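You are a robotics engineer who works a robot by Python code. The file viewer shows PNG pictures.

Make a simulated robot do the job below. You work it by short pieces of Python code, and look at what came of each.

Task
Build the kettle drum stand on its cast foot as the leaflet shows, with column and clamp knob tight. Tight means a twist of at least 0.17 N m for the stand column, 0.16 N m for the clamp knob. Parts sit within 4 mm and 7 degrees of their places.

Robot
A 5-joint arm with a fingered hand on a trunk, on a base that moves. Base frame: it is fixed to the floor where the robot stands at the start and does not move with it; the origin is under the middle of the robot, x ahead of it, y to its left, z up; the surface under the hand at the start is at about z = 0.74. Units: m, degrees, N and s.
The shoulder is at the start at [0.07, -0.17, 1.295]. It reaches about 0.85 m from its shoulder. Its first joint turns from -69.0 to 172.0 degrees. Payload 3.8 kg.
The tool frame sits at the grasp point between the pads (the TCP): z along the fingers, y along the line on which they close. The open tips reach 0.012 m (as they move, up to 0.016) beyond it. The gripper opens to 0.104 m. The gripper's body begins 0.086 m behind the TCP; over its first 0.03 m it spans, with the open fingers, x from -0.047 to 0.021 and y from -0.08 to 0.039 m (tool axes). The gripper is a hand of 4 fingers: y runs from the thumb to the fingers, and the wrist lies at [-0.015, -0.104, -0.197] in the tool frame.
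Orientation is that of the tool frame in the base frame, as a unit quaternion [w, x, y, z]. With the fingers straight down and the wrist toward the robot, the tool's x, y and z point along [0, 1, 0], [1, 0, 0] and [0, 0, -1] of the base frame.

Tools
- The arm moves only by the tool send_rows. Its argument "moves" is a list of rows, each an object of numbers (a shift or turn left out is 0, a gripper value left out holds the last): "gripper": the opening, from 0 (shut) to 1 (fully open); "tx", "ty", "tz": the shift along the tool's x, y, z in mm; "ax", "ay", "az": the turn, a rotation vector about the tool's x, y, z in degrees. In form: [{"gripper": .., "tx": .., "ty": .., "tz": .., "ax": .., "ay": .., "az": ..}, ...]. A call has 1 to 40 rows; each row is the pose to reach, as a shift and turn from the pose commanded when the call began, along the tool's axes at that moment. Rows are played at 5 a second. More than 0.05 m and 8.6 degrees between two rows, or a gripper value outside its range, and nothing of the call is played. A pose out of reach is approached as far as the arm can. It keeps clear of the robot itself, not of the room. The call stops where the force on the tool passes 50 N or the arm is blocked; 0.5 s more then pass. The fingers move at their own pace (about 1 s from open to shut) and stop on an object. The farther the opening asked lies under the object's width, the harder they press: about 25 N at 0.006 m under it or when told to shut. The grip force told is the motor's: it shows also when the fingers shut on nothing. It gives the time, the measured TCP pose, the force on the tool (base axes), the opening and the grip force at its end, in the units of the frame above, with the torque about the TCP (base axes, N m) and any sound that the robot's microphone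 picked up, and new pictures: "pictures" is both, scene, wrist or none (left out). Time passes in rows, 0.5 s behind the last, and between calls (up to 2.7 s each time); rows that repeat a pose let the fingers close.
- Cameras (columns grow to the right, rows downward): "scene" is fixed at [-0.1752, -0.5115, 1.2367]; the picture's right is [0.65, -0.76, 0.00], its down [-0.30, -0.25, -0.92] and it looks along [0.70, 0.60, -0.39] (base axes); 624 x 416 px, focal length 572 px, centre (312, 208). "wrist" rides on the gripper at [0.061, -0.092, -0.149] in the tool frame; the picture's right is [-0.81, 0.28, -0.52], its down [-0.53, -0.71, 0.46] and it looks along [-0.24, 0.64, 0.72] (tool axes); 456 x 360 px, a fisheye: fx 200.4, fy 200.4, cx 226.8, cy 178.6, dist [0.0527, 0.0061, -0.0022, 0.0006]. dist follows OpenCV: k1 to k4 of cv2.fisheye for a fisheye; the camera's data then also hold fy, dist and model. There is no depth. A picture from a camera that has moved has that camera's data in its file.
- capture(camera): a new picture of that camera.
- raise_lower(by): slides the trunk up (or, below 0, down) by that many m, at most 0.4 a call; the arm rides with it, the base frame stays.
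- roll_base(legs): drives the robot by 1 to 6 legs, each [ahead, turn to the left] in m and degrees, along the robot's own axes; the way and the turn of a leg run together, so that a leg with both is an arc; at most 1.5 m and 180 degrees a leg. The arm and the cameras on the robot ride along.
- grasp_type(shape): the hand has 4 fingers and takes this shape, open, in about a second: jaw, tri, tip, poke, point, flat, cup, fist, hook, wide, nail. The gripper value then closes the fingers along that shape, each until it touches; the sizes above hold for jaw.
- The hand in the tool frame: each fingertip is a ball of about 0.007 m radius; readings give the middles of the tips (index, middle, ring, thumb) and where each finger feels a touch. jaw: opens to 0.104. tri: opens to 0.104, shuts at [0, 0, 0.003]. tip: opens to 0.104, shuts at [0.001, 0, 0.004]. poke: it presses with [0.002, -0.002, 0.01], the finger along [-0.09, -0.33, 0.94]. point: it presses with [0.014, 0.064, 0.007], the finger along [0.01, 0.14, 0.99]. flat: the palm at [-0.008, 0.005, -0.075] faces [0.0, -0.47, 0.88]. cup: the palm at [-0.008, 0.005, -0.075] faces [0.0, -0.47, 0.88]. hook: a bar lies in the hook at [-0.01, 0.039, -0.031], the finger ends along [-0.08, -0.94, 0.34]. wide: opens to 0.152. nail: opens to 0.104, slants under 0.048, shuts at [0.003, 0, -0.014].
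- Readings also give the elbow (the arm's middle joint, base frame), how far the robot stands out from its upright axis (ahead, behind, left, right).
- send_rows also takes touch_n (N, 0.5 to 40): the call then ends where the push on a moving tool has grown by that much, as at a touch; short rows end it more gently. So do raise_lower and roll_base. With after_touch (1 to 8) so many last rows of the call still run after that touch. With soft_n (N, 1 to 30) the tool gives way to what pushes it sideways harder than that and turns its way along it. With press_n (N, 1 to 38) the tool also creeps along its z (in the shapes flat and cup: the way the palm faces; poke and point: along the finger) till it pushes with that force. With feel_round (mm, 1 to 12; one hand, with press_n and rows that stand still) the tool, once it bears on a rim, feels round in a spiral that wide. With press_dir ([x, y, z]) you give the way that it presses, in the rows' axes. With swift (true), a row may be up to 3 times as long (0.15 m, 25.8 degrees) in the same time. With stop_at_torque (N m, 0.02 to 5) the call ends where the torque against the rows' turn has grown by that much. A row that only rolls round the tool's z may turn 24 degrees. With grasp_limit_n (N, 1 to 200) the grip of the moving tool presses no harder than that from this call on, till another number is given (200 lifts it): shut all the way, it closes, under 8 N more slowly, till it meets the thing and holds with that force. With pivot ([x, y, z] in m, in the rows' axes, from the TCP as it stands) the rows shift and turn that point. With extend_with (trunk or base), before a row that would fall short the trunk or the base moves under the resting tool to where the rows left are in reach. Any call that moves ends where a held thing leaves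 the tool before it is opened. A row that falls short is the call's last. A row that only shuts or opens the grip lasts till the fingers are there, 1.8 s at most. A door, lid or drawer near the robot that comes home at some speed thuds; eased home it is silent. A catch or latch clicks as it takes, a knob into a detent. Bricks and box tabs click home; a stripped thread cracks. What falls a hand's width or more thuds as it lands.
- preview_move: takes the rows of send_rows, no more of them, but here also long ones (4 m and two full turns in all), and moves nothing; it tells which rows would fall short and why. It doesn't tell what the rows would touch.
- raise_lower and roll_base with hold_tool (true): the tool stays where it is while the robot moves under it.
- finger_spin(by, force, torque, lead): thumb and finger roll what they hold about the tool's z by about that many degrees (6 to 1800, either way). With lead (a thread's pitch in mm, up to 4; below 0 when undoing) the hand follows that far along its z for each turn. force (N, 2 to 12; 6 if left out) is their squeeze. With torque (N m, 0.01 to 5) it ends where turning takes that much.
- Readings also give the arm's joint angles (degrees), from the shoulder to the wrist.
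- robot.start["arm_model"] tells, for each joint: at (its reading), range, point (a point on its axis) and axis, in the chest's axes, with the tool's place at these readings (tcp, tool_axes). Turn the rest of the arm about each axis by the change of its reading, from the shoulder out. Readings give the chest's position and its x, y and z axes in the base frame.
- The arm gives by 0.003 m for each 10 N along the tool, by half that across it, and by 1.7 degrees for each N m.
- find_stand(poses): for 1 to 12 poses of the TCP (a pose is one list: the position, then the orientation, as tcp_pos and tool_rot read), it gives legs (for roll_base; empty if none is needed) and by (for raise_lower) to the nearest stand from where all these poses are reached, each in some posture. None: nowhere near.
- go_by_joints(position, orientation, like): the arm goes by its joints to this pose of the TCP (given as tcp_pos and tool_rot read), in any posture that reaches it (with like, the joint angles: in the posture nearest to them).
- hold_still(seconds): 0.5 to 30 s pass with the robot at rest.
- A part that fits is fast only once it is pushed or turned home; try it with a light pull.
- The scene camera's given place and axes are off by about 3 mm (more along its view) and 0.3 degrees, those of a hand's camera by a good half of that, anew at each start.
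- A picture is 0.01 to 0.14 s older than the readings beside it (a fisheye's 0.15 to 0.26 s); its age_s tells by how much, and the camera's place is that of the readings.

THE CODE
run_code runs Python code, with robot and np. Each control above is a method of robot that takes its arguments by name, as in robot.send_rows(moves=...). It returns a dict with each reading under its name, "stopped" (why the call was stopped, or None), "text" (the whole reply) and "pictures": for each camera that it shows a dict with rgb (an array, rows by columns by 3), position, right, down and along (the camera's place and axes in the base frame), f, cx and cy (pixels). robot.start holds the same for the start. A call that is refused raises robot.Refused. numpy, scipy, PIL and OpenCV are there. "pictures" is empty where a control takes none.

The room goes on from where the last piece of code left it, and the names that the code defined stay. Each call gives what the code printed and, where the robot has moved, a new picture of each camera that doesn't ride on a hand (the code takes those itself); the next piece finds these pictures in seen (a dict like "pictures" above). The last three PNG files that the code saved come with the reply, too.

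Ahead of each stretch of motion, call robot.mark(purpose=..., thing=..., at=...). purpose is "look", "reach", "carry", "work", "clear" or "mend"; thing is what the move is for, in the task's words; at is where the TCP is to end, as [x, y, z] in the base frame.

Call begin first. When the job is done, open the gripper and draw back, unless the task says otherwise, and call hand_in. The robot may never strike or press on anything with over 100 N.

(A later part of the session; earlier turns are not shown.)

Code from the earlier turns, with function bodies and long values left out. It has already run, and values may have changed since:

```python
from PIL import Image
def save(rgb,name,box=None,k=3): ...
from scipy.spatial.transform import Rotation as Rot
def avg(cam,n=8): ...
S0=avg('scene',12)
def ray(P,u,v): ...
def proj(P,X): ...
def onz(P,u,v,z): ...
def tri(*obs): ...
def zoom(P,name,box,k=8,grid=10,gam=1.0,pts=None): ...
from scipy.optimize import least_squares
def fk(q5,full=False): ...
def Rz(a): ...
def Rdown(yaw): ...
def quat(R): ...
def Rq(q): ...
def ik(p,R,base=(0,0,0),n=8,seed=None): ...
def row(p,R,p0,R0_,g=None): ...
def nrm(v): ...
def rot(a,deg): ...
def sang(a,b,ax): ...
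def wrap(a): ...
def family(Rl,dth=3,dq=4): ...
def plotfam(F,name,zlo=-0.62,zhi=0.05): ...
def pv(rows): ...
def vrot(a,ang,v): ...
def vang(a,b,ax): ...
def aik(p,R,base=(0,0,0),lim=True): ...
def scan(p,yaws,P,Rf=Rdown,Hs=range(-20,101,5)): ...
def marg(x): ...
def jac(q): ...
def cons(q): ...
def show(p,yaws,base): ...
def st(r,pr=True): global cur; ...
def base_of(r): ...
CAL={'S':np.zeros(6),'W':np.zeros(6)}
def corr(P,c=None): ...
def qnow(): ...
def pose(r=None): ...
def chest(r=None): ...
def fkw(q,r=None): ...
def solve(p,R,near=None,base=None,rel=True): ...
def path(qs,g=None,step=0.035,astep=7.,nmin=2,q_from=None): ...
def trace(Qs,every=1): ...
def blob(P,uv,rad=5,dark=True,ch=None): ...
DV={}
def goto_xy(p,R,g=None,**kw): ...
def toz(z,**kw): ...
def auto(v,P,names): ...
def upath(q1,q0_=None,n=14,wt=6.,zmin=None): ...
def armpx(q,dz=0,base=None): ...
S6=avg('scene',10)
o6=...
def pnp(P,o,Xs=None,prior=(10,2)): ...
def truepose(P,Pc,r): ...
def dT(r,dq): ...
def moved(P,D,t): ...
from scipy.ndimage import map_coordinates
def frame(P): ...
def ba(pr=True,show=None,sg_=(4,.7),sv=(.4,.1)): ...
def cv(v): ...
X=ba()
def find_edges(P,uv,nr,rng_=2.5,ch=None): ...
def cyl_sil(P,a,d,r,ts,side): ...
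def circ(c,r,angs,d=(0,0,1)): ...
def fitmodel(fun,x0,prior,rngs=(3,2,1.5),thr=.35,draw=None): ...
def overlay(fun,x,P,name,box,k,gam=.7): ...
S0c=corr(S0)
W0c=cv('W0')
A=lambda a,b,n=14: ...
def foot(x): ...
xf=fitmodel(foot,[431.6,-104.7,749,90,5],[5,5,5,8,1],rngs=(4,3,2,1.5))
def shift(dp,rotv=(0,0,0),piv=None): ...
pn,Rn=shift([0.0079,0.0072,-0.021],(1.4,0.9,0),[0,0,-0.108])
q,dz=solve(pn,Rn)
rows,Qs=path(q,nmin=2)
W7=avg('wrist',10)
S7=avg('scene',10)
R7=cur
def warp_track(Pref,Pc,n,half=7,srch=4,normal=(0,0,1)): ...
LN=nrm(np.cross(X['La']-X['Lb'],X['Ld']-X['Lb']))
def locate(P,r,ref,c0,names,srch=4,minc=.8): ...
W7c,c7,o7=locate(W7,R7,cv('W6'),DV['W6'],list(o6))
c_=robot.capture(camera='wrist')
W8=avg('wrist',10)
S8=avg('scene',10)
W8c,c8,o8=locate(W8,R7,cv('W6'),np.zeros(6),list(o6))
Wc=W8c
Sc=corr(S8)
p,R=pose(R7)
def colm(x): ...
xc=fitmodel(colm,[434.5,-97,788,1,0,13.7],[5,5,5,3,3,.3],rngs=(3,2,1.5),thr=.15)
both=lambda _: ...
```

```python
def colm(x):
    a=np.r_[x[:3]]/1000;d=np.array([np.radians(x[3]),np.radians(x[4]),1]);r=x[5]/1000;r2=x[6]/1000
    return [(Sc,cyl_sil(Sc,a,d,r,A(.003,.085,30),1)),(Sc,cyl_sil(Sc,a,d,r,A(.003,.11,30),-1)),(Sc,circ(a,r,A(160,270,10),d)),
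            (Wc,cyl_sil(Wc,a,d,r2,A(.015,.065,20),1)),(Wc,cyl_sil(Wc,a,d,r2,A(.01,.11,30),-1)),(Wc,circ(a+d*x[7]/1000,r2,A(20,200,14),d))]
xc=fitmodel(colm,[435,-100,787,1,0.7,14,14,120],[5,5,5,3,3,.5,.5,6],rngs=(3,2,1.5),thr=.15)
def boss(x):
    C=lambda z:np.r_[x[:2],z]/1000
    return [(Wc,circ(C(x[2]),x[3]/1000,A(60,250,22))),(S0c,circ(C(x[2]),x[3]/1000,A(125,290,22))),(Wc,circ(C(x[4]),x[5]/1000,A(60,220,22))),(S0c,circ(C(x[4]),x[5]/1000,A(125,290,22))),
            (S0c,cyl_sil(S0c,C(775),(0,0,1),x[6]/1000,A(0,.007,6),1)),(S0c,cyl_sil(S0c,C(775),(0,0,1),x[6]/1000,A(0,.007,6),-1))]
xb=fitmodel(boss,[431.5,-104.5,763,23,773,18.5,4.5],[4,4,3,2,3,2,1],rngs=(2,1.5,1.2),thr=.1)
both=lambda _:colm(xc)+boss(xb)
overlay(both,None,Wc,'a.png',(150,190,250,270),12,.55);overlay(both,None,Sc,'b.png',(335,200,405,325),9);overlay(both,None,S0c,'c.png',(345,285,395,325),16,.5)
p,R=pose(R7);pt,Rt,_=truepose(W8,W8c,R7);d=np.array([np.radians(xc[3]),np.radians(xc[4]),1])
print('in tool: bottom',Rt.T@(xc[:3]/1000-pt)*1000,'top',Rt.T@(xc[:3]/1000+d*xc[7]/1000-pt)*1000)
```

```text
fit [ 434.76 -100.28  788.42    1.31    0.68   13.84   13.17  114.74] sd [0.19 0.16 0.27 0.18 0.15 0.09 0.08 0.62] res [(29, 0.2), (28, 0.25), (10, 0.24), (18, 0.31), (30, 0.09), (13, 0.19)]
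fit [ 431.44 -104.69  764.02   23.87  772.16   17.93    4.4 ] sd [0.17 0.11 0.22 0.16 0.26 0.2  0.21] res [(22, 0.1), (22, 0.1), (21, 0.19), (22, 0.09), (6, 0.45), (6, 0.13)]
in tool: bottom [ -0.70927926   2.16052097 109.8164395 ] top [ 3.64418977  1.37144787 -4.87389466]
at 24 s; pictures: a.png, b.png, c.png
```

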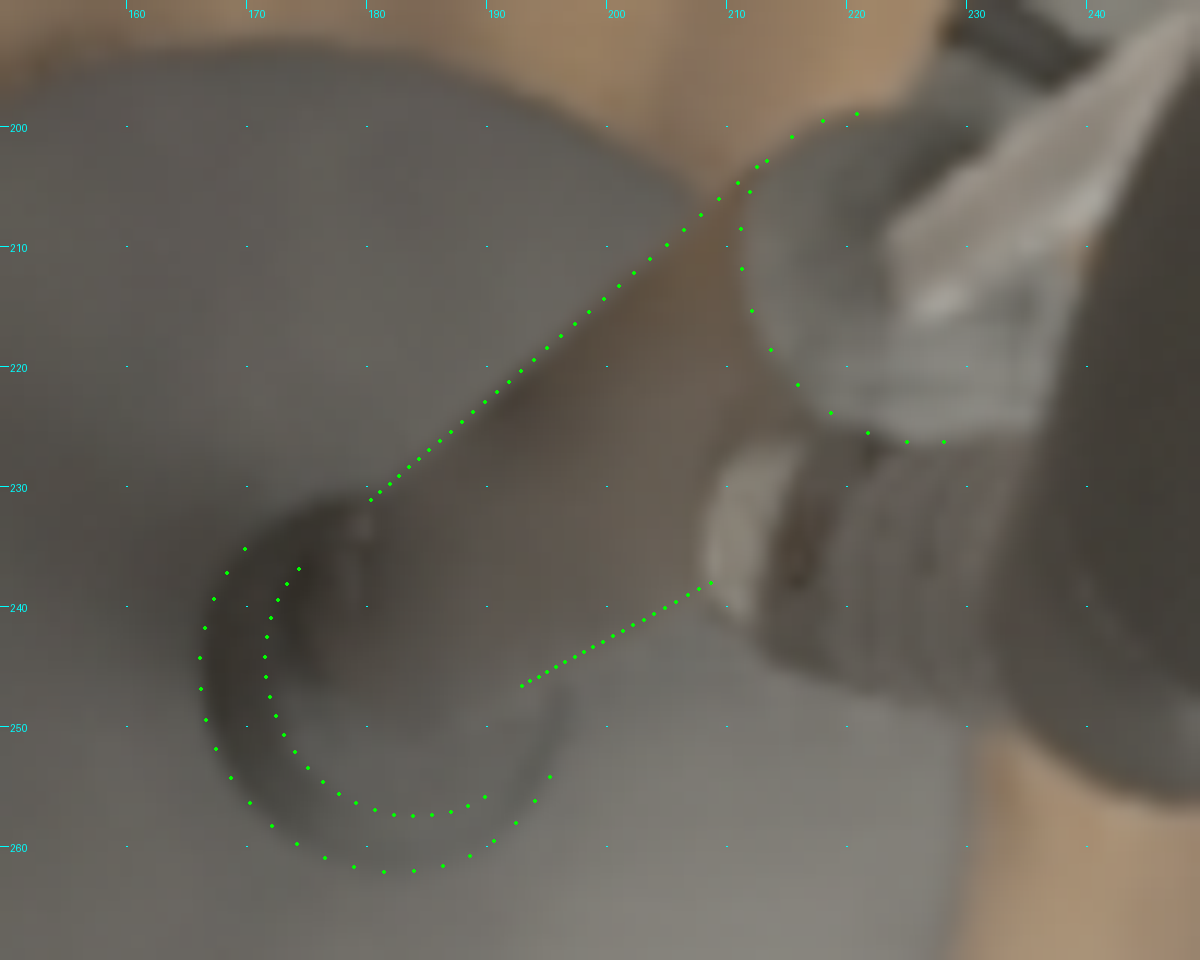

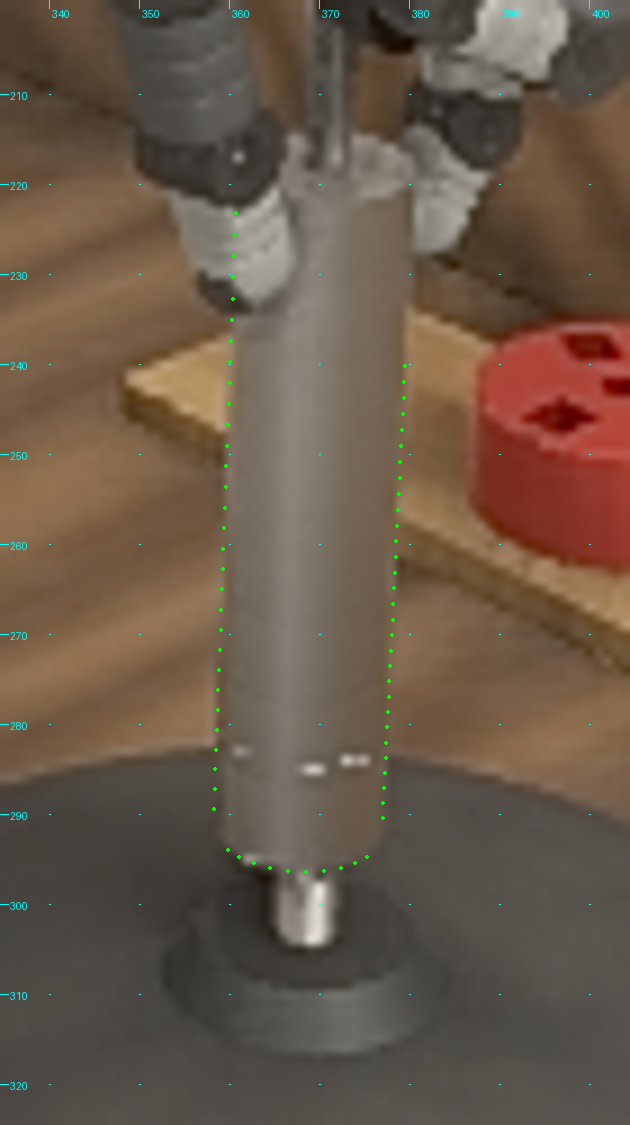

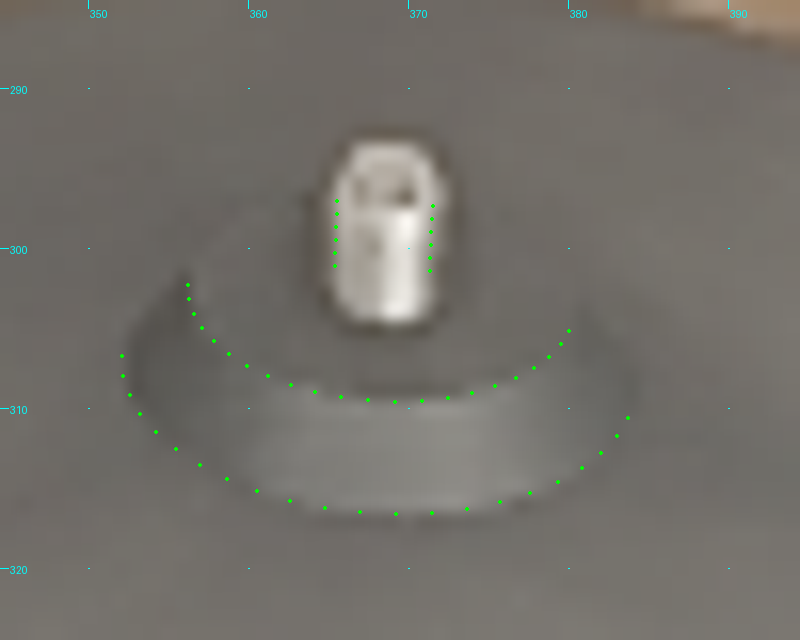

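```python
def solve5(p,R,piv=np.zeros(3),wyaw=.3,wt=3.,near=None):
    """arm only; piv in tool frame is held exactly, heading is loose"""
    q_=qnow();pm,Rm=fkw(q_);pc,Rc=pose();dp=pc-pm;D=Rc@np.linalg.inv(Rm)
    def f(q):
        pp,RR=fkw(q);RR=D@RR; e=np.degrees(Rot.from_matrix(RR@R.T).as_rotvec())
        return np.r_[(pp+dp+RR@piv-p-R@piv)*3000,e*[wt,wt,wyaw]]
    s=least_squares(f,q_ if near is None else near); e=s.fun
    print('   solve5 pos err',(e[:3]/3).round(2),'rot err',(e[3:]/[wt,wt,wyaw]).round(2),'dq',(s.x-q_).round(1)); return s.x
pn,Rn=shift([-0.0033,-0.0044,0.0005],(0.6,-1.1,0),[0,0,-0.11])
q=solve5(pn,Rn,np.array([0,0,.11]))
rows,Qs=path(q,nmin=2); trace(Qs)
```

```text
solve5 pos err [ 0.01 -0.01  0.01] rot err [0.09 0.21 3.21] dq [-3.3  1.9  1.1  4.1  0.8]
    [-24.  39. 107. -69.  81.] [ 0.434 -0.103  0.898] tilt 1.8 yaw -14
    [-26.  40. 107. -67.  82.] [ 0.432 -0.106  0.898] tilt 2.0 yaw -13
    [-26.  40. 108. -66.  82.] [ 0.431 -0.107  0.898] tilt 2.2 yaw -12
    [-26.  40. 108. -66.  82.] [ 0.431 -0.107  0.898] tilt 2.2 yaw -12
at 24 s; pictures: none, as the robot has not moved
```

```python
robot.mark(purpose='carry',thing='stand column',at=[0.431,-0.107,0.891])
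st(robot.send_rows(moves=rows))
st(robot.raise_lower(by=-0.012,touch_n=3))
```

```text
t 24.7 stop None | tcp [0.4309, -0.1073, 0.8994] yaw -11.7 zaxis [-0.     0.038 -0.999] | F [-0.3, -0.3, -2.6] T [0.01, 0.01, -0.01] | w 0.0196 25.7 | q [-26.6, 40.7, 0.0, 107.7, 0.0, -65.9, 82.3] chest [-0.1018, -0.0439, 1.4257]
    {'touch': [[0.0024, 0.0148, 0.0039], None, None, [-0.0008, -0.0125, 0.0022]], "joints allow a turn about the tool's z of": [0.0, 0.0]}
t 26.2 stop the force on the tool changed by as much as was asked; the commanded pose is now the measured one | tcp [0.4312, -0.1063, 0.8895] yaw -11.8 zaxis [-0.004  0.04  -0.999] | F [-0.2, 0.0, -3.4] T [0.01, -0.01, 0.0] | w 0.0189 25.1 | q [-26.4, 40.4, 0.0, 107.4, 0.0, -65.7, 82.0] chest [-0.1018, -0.0428, 1.4176]
    {'touch': [[0.0012, 0.0134, 0.0045], None, None, [0.0028, -0.0139, 0.0026]]}
at 26 s; pictures: scene
```

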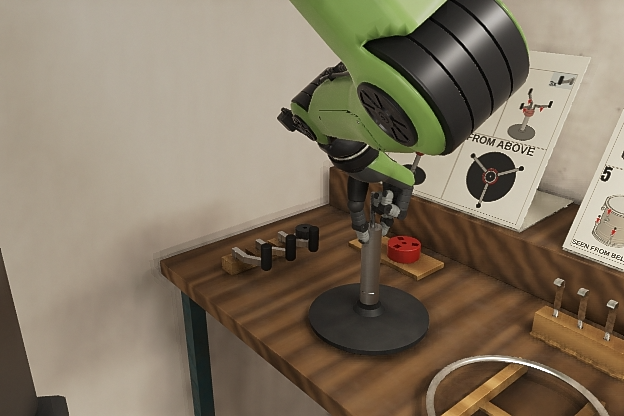

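```python
W9=avg('wrist',10); S9=avg('scene',10); R9=cur
Wc,c9,o9=locate(W9,R9,W8c,np.zeros(6),list(o6));Sc=corr(S9); W9c=Wc
xc=fitmodel(colm,[431.5,-104.6,788.4+(cur['tcp_pos'][2]-0.8982)*1000,0,0,13.8,13.2,115],[5,5,5,3,3,.5,.5,6],rngs=(2.5,2,1.5),thr=.15)
overlay(both,None,Wc,'a.png',(150,190,250,270),12,.55);overlay(both,None,Sc,'b.png',(335,200,405,325),9)
```

```text
landmarks ['knob', 'hub', 'h1', 'h2', 'h3', 'bc1', 'bc2', 'bc3', 'e2', 'e3', 'r1', 'r2', 'r3', 'blk3', 'Lc', 'La', 'Lb', 'Ld'] res 0.1 0.5 true-read [ 0.6 -0.9  1.1] [-0.02  0.02 -0.33]
fit [ 432.25 -104.53  777.84    0.11    0.07   13.88   13.18  118.46] sd [0.2  0.15 0.24 0.2  0.14 0.09 0.07 0.65] res [(30, 0.19), (27, 0.27), (10, 0.09), (19, 0.21), (30, 0.1), (14, 0.21)]
at 26 s; pictures: a.png, b.png
```

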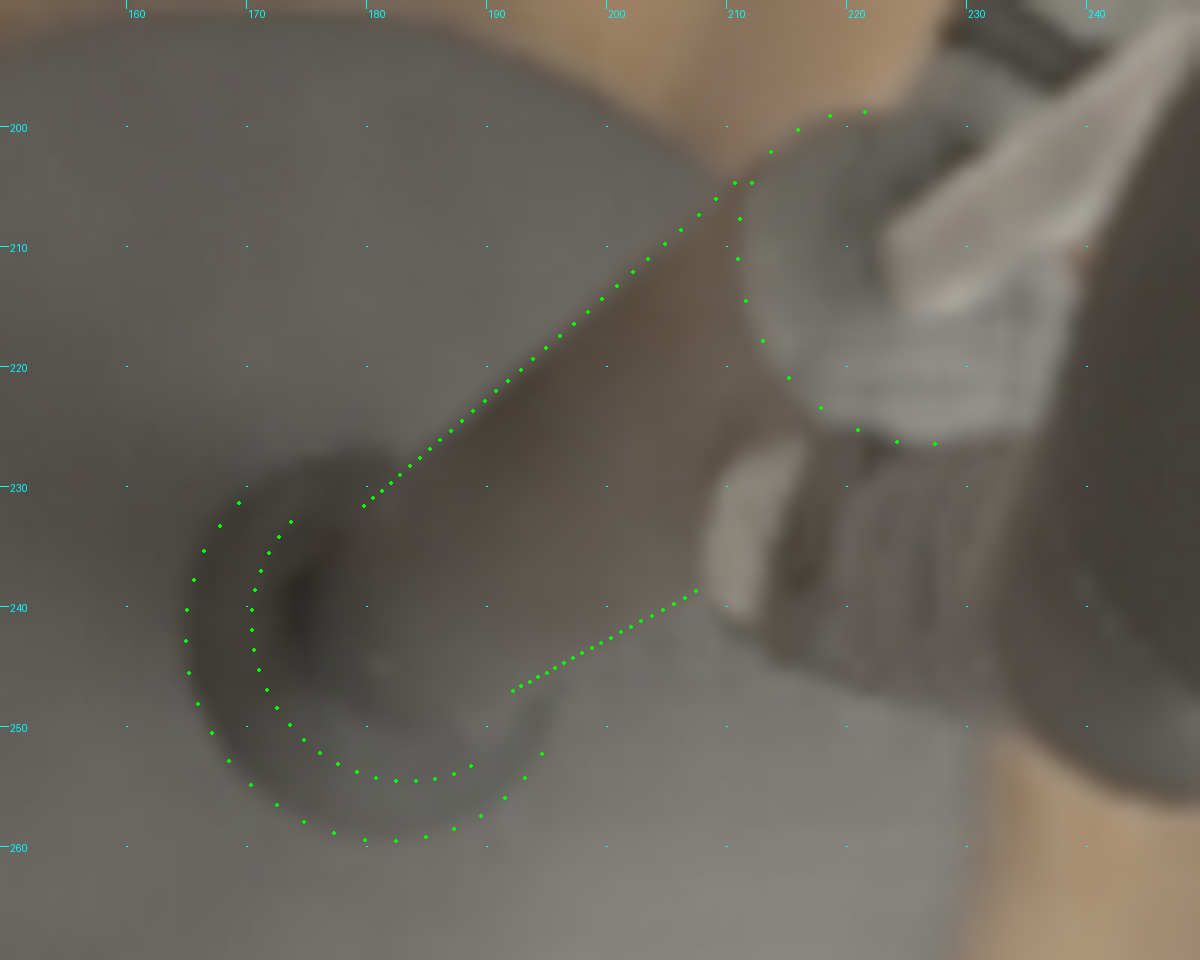

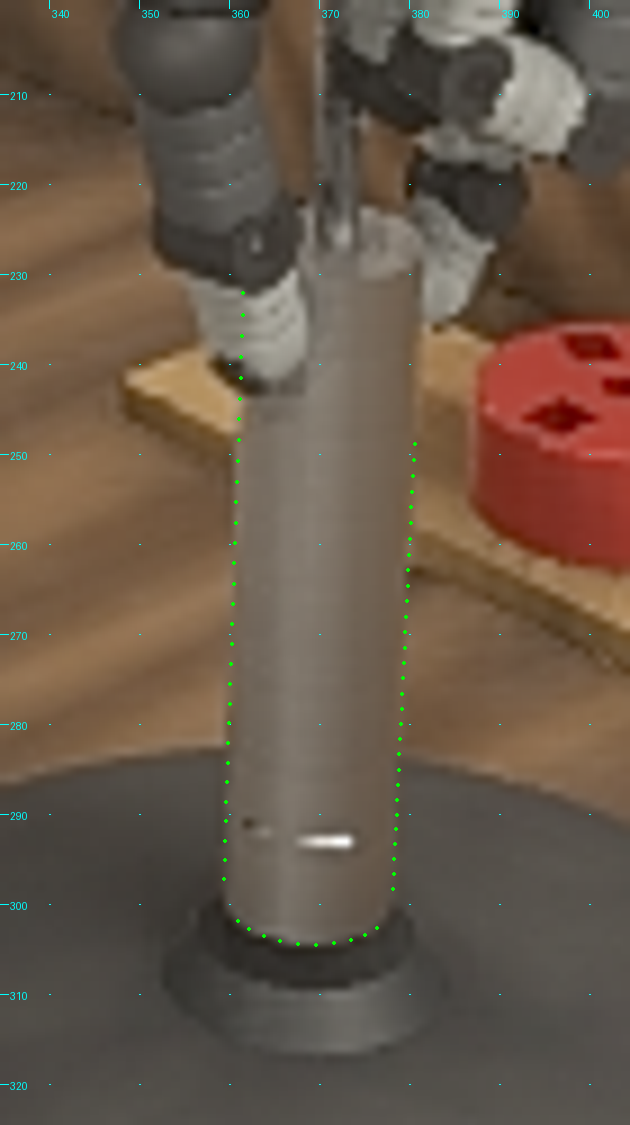

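```python
robot.mark(purpose='work',thing='stand column',at=[0.431,-0.106,0.885])
r=st(robot.finger_spin(by=400,force=8,torque=0.25,lead=1.5)); print(r['text'])
```

```text
t 48.6 stop None | tcp [0.4309, -0.1064, 0.8871] yaw -11.8 zaxis [-0.007  0.041 -0.999] | F [0.3, 0.0, 0.0] T [0.01, -0.05, -0.02] | w 0.0282 0.0 | q [-26.3, 40.2, 0.0, 107.1, 0.0, -65.6, 81.8] chest [-0.1017, -0.0428, 1.4176]
    {'fingers rolled': 402.0, 'strokes': 11}
time: 48.6
tcp_pos: [0.4309, -0.1064, 0.8871]
tool_rot: [-0.018, 0.776, 0.631, 0.01]
contact_force: [0.3, 0.0, 0.0]
wrist_torque: [0.01, -0.05, -0.02]
grip_width: 0.0282
gripper_force: 0.0
shape: tip
fingertips: [[0.0073, 0.0198, 0.0046], [-0.0075, -0.0024, -0.0502], [-0.0245, -0.006, -0.0596], [-0.0073, -0.021, 0.0031]]
joint angles: [-26.3, 40.2, 0.0, 107.1, 0.0, -65.6, 81.8]
elbow: [0.1641, -0.3265, 1.1715]
trunk travel left (down, up): [-0.87, 0.07]
robot x, y, heading: [-0.1046, -0.0428, 45.8]
stands out: [0.364, 0.272, 0.309, 0.483]
chest position: [-0.1017, -0.0428, 1.4176]
chest axes: [[0.6942, 0.7198, 0.0], [-0.7198, 0.6942, 0.0003], [0.0003, -0.0002, 1.0]]
fingers rolled: 402.0
strokes: 11
at 49 s; pictures: scene
```

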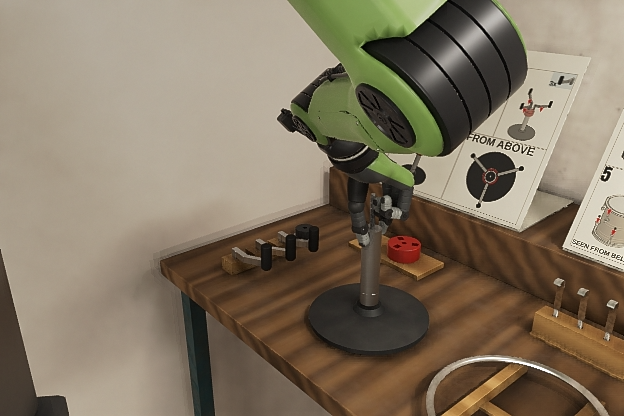

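```python
def lookcol(z0):
    global Wc,Sc,xc
    W=avg('wrist',8); S=avg('scene',10)
    Wc,c_,o_=locate(W,cur,W9c,np.zeros(6),list(o6));Sc=corr(S)
    xc=fitmodel(colm,[431.8,-104.6,z0,0,0,13.8,13.2,119],[5,5,5,3,3,.5,.5,6],rngs=(2.5,2,1.5),thr=.15)
    zoom(Wc,'a.png',(150,170,270,270),10,gam=.6);zoom(Sc,'b.png',(335,200,405,325),9,gam=.6)
lookcol(776)
```

```text
landmarks ['knob', 'hub', 'h1', 'h2', 'h3', 'bc1', 'bc2', 'bc3', 'e2', 'e3', 'r1', 'r2', 'r3', 'blk3', 'Lc', 'La', 'Lb', 'Ld'] res 0.07 0.3 true-read [-1.4 -1.2  0.4] [ 0.07  0.12 -0.32]
fit [ 432.91 -104.15  775.19   -0.51   -0.32   13.79   13.37  118.63] sd [0.24 0.19 0.25 0.23 0.18 0.1  0.1  0.71] res [(30, 0.27), (29, 0.33), (10, 0.09), (20, 0.21), (26, 0.21), (13, 0.22)]
at 49 s; pictures: a.png, b.png
```

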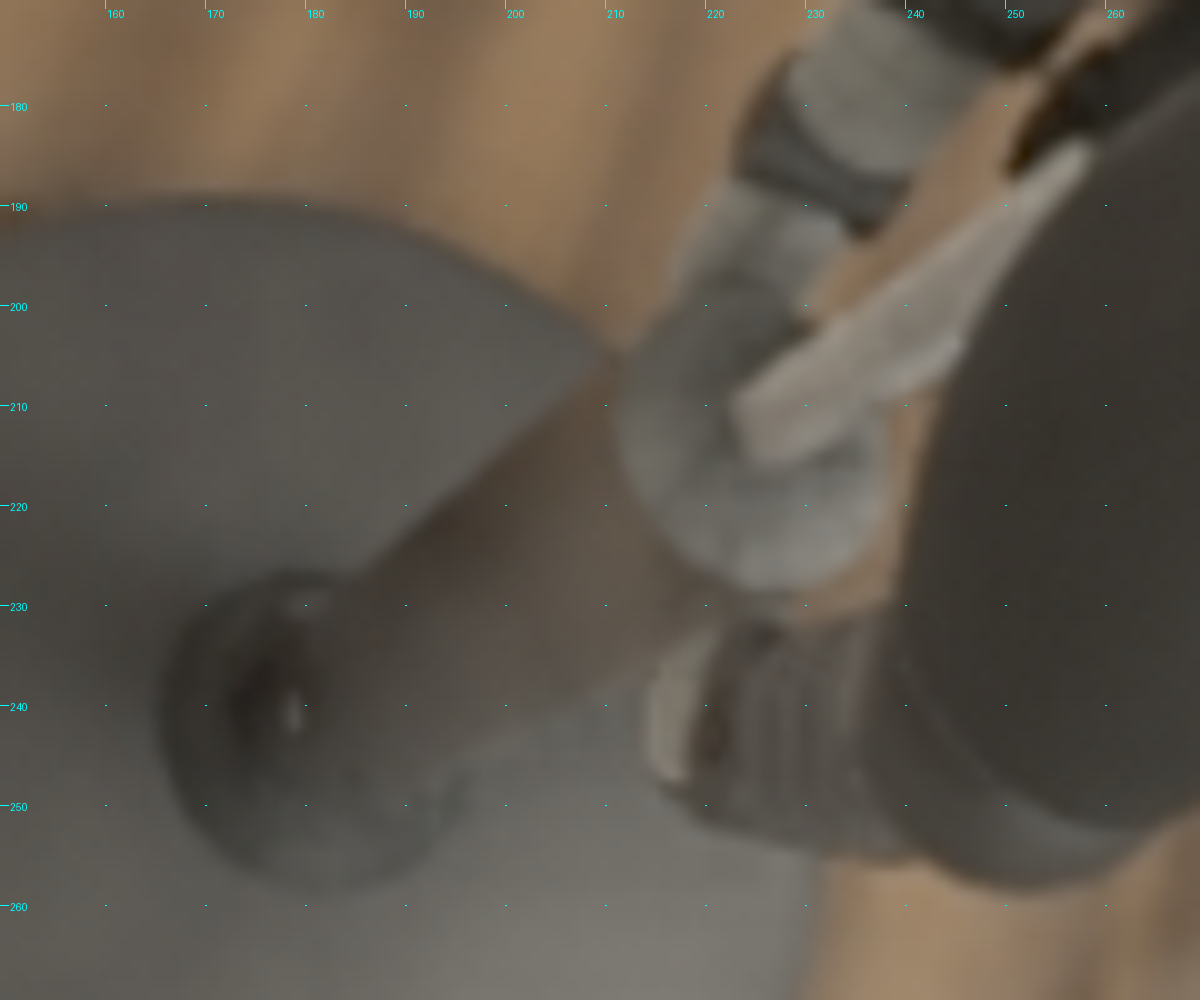

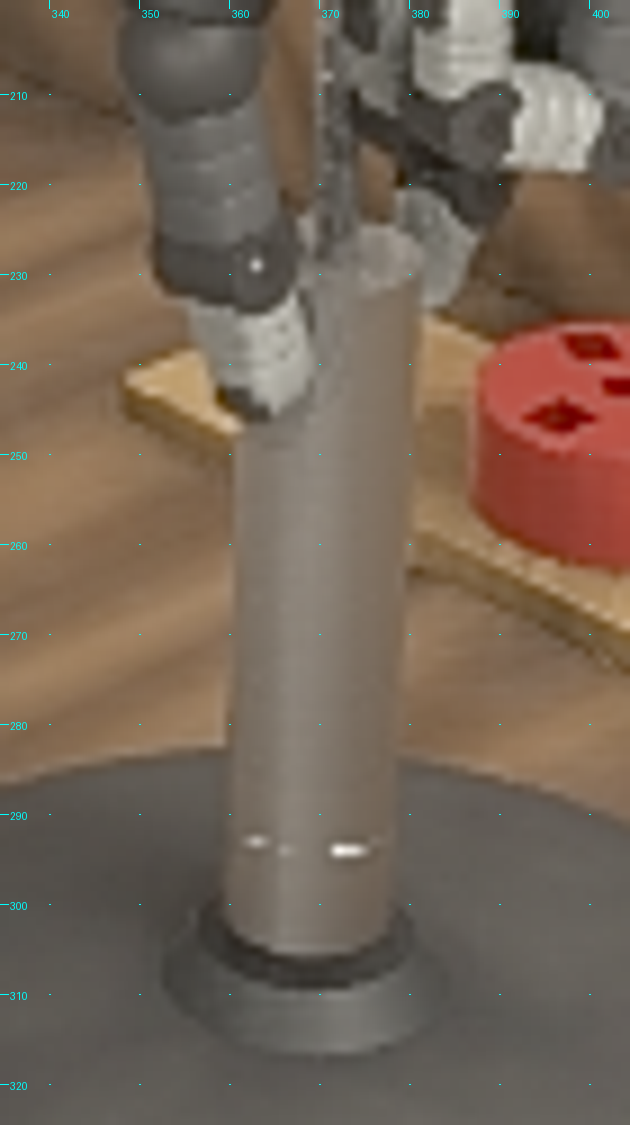

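```python
robot.mark(purpose='work',thing='stand column',at=[0.431,-0.106,0.884])
r=st(robot.finger_spin(by=900,force=10,torque=0.25,lead=2.0)); print(r['text'])
```

```text
t 100.5 stop None | tcp [0.4318, -0.1067, 0.8832] yaw -11.7 zaxis [-0.01   0.041 -0.999] | F [0.3, 0.1, -0.1] T [-0.03, -0.02, -0.02] | w 0.0265 0.0 | q [-25.9, 39.7, 0.0, 106.1, 0.0, -64.9, 81.2] chest [-0.1017, -0.0427, 1.4176]
    {'mean force': [-0.37, -0.47, 0.13], 'fingers rolled': 900.0, 'strokes': 25}
time: 100.5
tcp_pos: [0.4318, -0.1067, 0.8832]
tool_rot: [-0.019, 0.775, 0.631, 0.009]
contact_force: [0.3, 0.1, -0.1]
mean force: [-0.37, -0.47, 0.13]
wrist_torque: [-0.03, -0.02, -0.02]
grip_width: 0.0265
gripper_force: 0.0
shape: tip
fingertips: [[0.0089, 0.0208, 0.0043], [-0.0091, -0.0023, -0.0524], [-0.0258, -0.0066, -0.0588], [-0.0089, -0.0195, 0.0034]]
joint angles: [-25.9, 39.7, 0.0, 106.1, 0.0, -64.9, 81.2]
elbow: [0.1624, -0.3234, 1.1707]
trunk travel left (down, up): [-0.87, 0.07]
robot x, y, heading: [-0.1046, -0.0428, 45.8]
stands out: [0.366, 0.272, 0.309, 0.484]
chest position: [-0.1017, -0.0427, 1.4176]
chest axes: [[0.6942, 0.7198, -0.0001], [-0.7198, 0.6942, 0.0003], [0.0003, -0.0002, 1.0]]
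fingers rolled: 900.0
strokes: 25
at 101 s; pictures: scene
```

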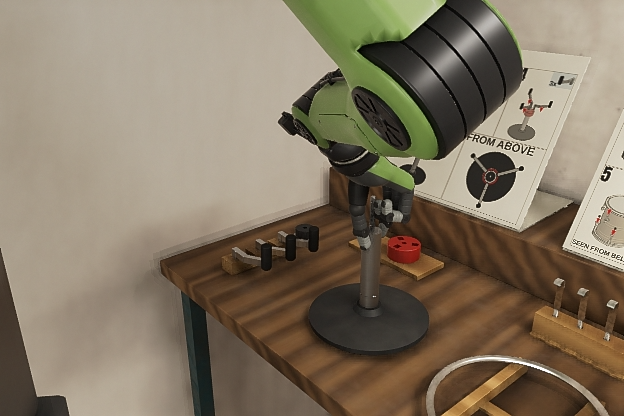

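```python
lookcol(772.5)
```

```text
landmarks ['knob', 'hub', 'h1', 'h2', 'h3', 'bc1', 'bc2', 'bc3', 'e2', 'e3', 'r1', 'r2', 'r3', 'blk3', 'Lc', 'La', 'Lb', 'Ld'] res 0.08 0.3 true-read [-0.8 -2.   1.8] [-0.1   0.14 -0.42]
fit [ 432.75 -104.19  771.95   -0.46   -0.1    13.89   13.31  118.84] sd [0.22 0.17 0.4  0.21 0.16 0.09 0.08 0.75] res [(29, 0.19), (30, 0.21), (4, 0.13), (20, 0.25), (28, 0.18), (13, 0.33)]
at 101 s; pictures: a.png, b.png
```

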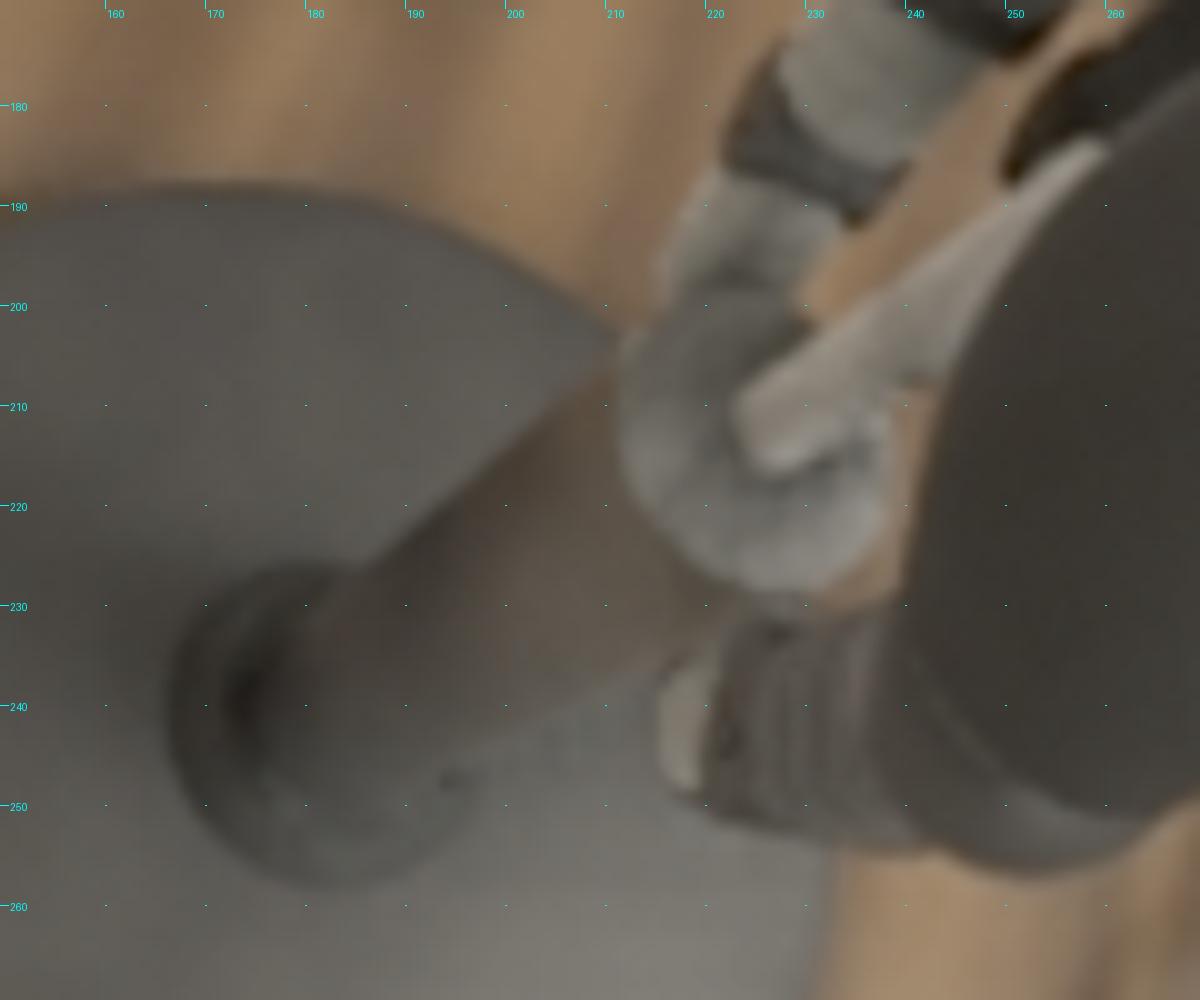

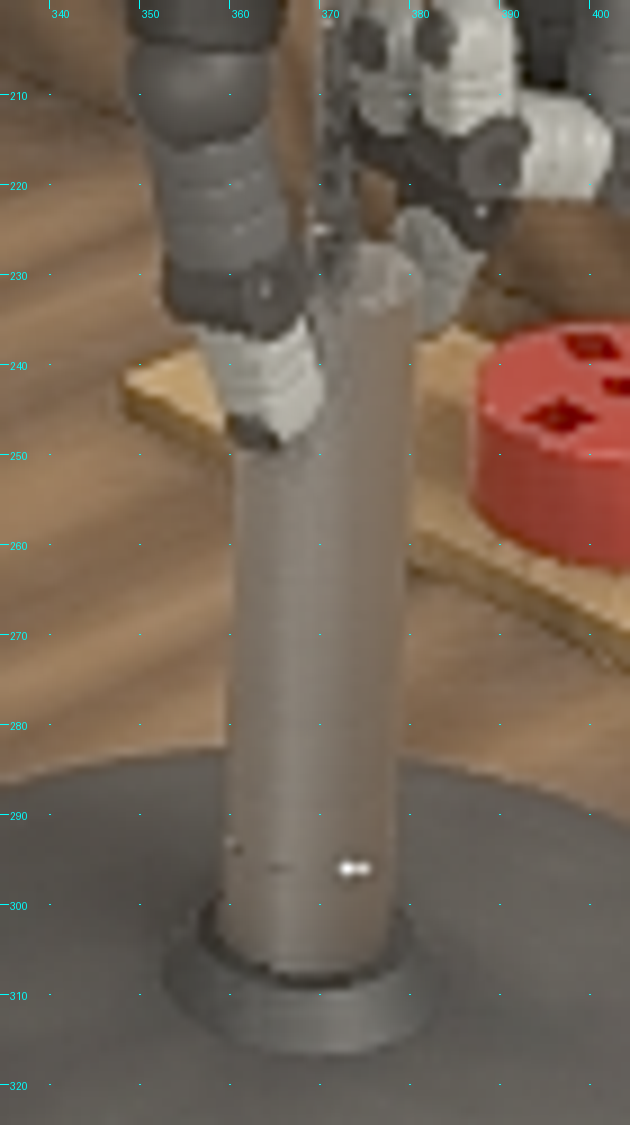

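```python
from scipy.ndimage import gaussian_filter
W10c,S10c=Wc,Sc
def footmap(P,cen=(431.45,-104.6)):
    r=np.arange(28,87,1.);a=np.radians(np.arange(0,360,1.))
    RR,AA=np.meshgrid(r,a,indexing='ij'); Z=764-(RR-24)/66*10.2
    pts=np.stack([cen[0]+RR*np.cos(AA),cen[1]+RR*np.sin(AA),Z],-1)/1000; uv=proj(P,pts.reshape(-1,3))
    g=map_coordinates(np.asarray(P['rgb'],float).mean(2),[uv[:,1],uv[:,0]],order=1,mode='nearest').reshape(RR.shape)
    g=np.log(g); return gaussian_filter(g,(1,1.2),mode=('nearest','wrap'))-gaussian_filter(g,(7,8),mode=('nearest','wrap'))
def footcmp(Ps,name='a.png'):
    Ms=[footmap(P) for P in Ps]
    Image.fromarray(np.clip(128+np.vstack([np.vstack([m,np.full((3,360),1.)]) for m in Ms])*3500,0,255).astype(np.uint8)).resize((1440,62*4*len(Ms)),Image.BICUBIC).save(name)
    return Ms
Ms=footcmp([S0c,corr(S9),S10c,W9c,W10c])
```

```text
at 101 s; pictures: a.png
```

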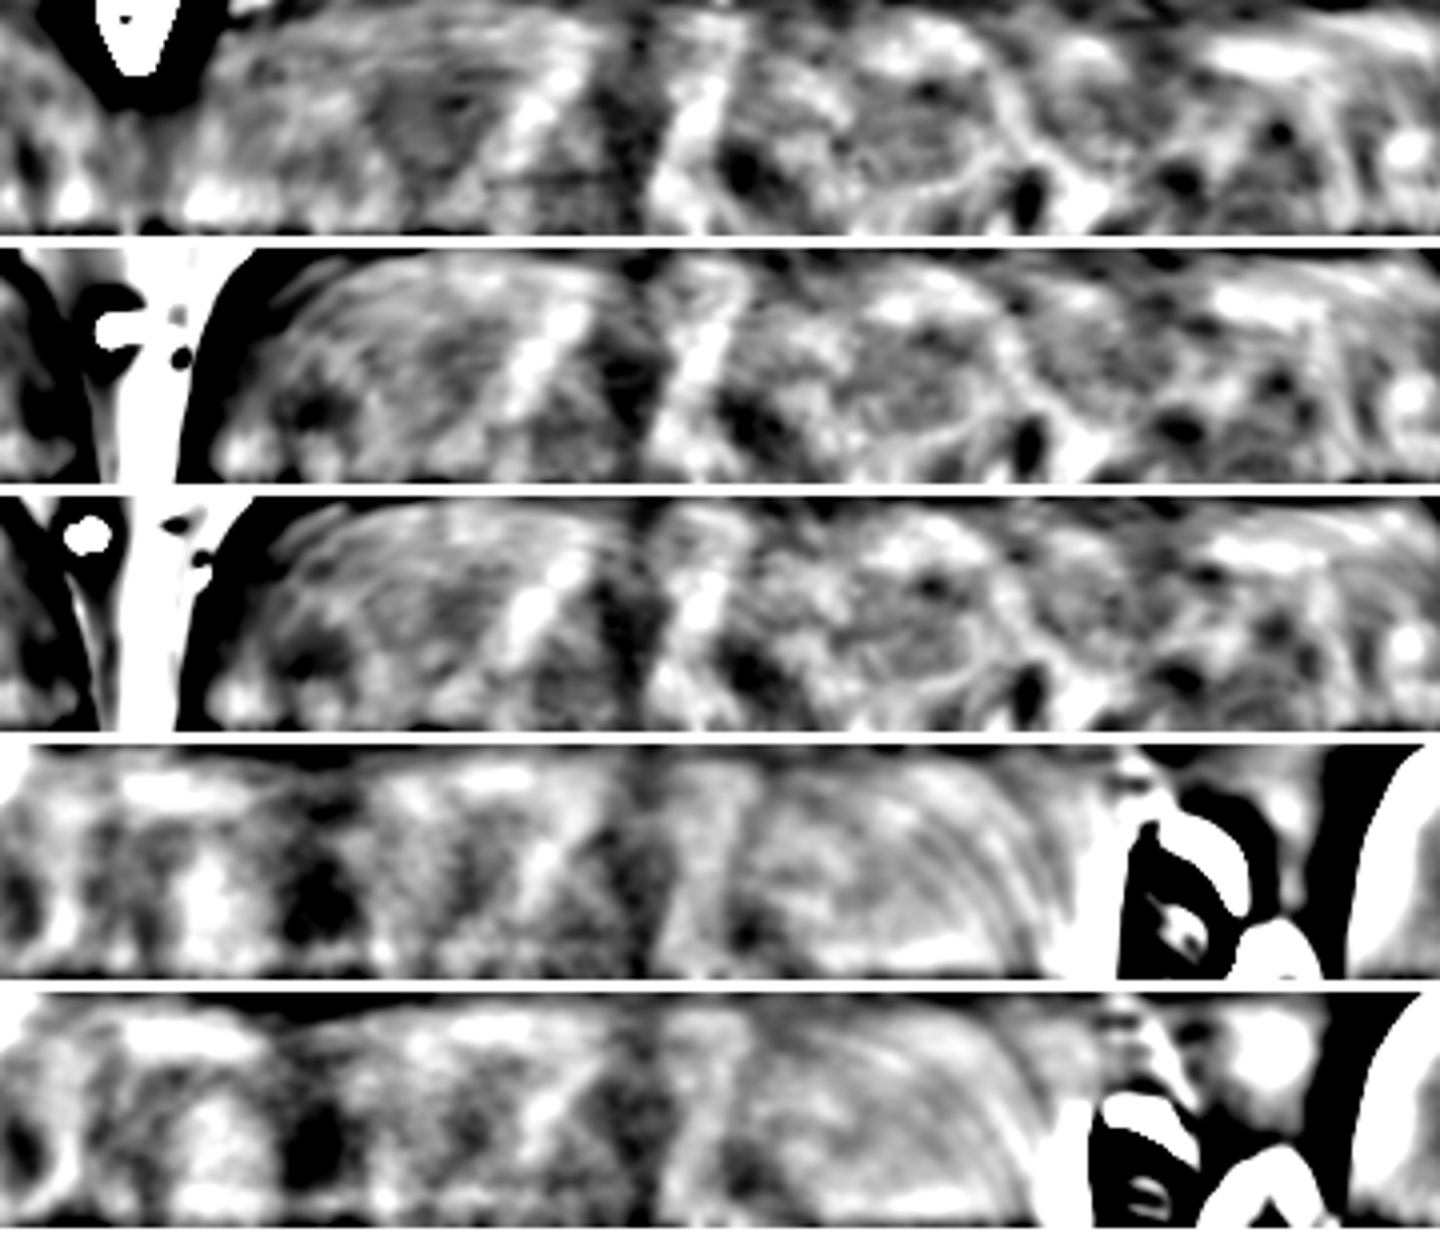

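```python
robot.mark(purpose='work',thing='stand column',at=[0.432,-0.107,0.883])
r=st(robot.finger_spin(by=220,force=12,torque=0.25,lead=1.25)); print(r['text'])
```

```text
t 123.3 stop None | tcp [0.4316, -0.1053, 0.8829] yaw -11.7 zaxis [-0.01   0.041 -0.999] | F [-0.1, 0.0, 0.4] T [0.0, -0.01, 0.01] | w 0.0269 0.1 | q [-25.8, 39.6, 0.0, 105.9, 0.0, -64.8, 81.1] chest [-0.1017, -0.0428, 1.4176]
    {'mean force': [-1.78, 0.46, -0.01], 'fingers rolled': 221.0, 'strokes': 10}
time: 123.3
tcp_pos: [0.4316, -0.1053, 0.8829]
tool_rot: [-0.019, 0.775, 0.631, 0.009]
contact_force: [-0.1, 0.0, 0.4]
mean force: [-1.78, 0.46, -0.01]
wrist_torque: [0.0, -0.01, 0.01]
grip_width: 0.0269
gripper_force: 0.1
shape: tip
fingertips: [[0.008, 0.0218, 0.004], [-0.0071, -0.0026, -0.0513], [-0.0258, -0.0066, -0.0588], [-0.0073, -0.021, 0.0041]]
joint angles: [-25.8, 39.6, 0.0, 105.9, 0.0, -64.8, 81.1]
elbow: [0.1636, -0.3219, 1.1701]
trunk travel left (down, up): [-0.87, 0.07]
robot x, y, heading: [-0.1046, -0.0428, 45.8]
stands out: [0.366, 0.272, 0.309, 0.484]
chest position: [-0.1017, -0.0428, 1.4176]
chest axes: [[0.6941, 0.7199, 0.0], [-0.7199, 0.6941, 0.0003], [0.0003, -0.0002, 1.0]]
fingers rolled: 221.0
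strokes: 10
at 123 s; pictures: scene
```

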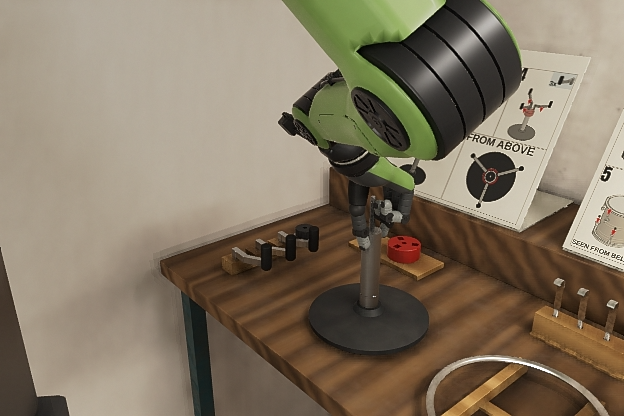

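```python
lookcol(772)
Ms=footcmp([S10c,Sc],'c.png')
```

```text
landmarks ['knob', 'hub', 'h1', 'h2', 'h3', 'bc1', 'bc2', 'bc3', 'e2', 'e3', 'r1', 'r2', 'r3', 'blk3', 'Lc', 'La', 'Lb', 'Ld'] res 0.07 0.2 true-read [ 0.8 -0.8  1.3] [-0.01  0.18 -0.42]
fit [ 432.93 -104.04  771.71   -0.6    -0.23   13.83   13.16  118.54] sd [0.21 0.17 0.35 0.2  0.16 0.09 0.08 0.71] res [(29, 0.14), (28, 0.23), (5, 0.08), (20, 0.17), (30, 0.19), (11, 0.24)]
at 123 s; pictures: a.png, b.png, c.png
```

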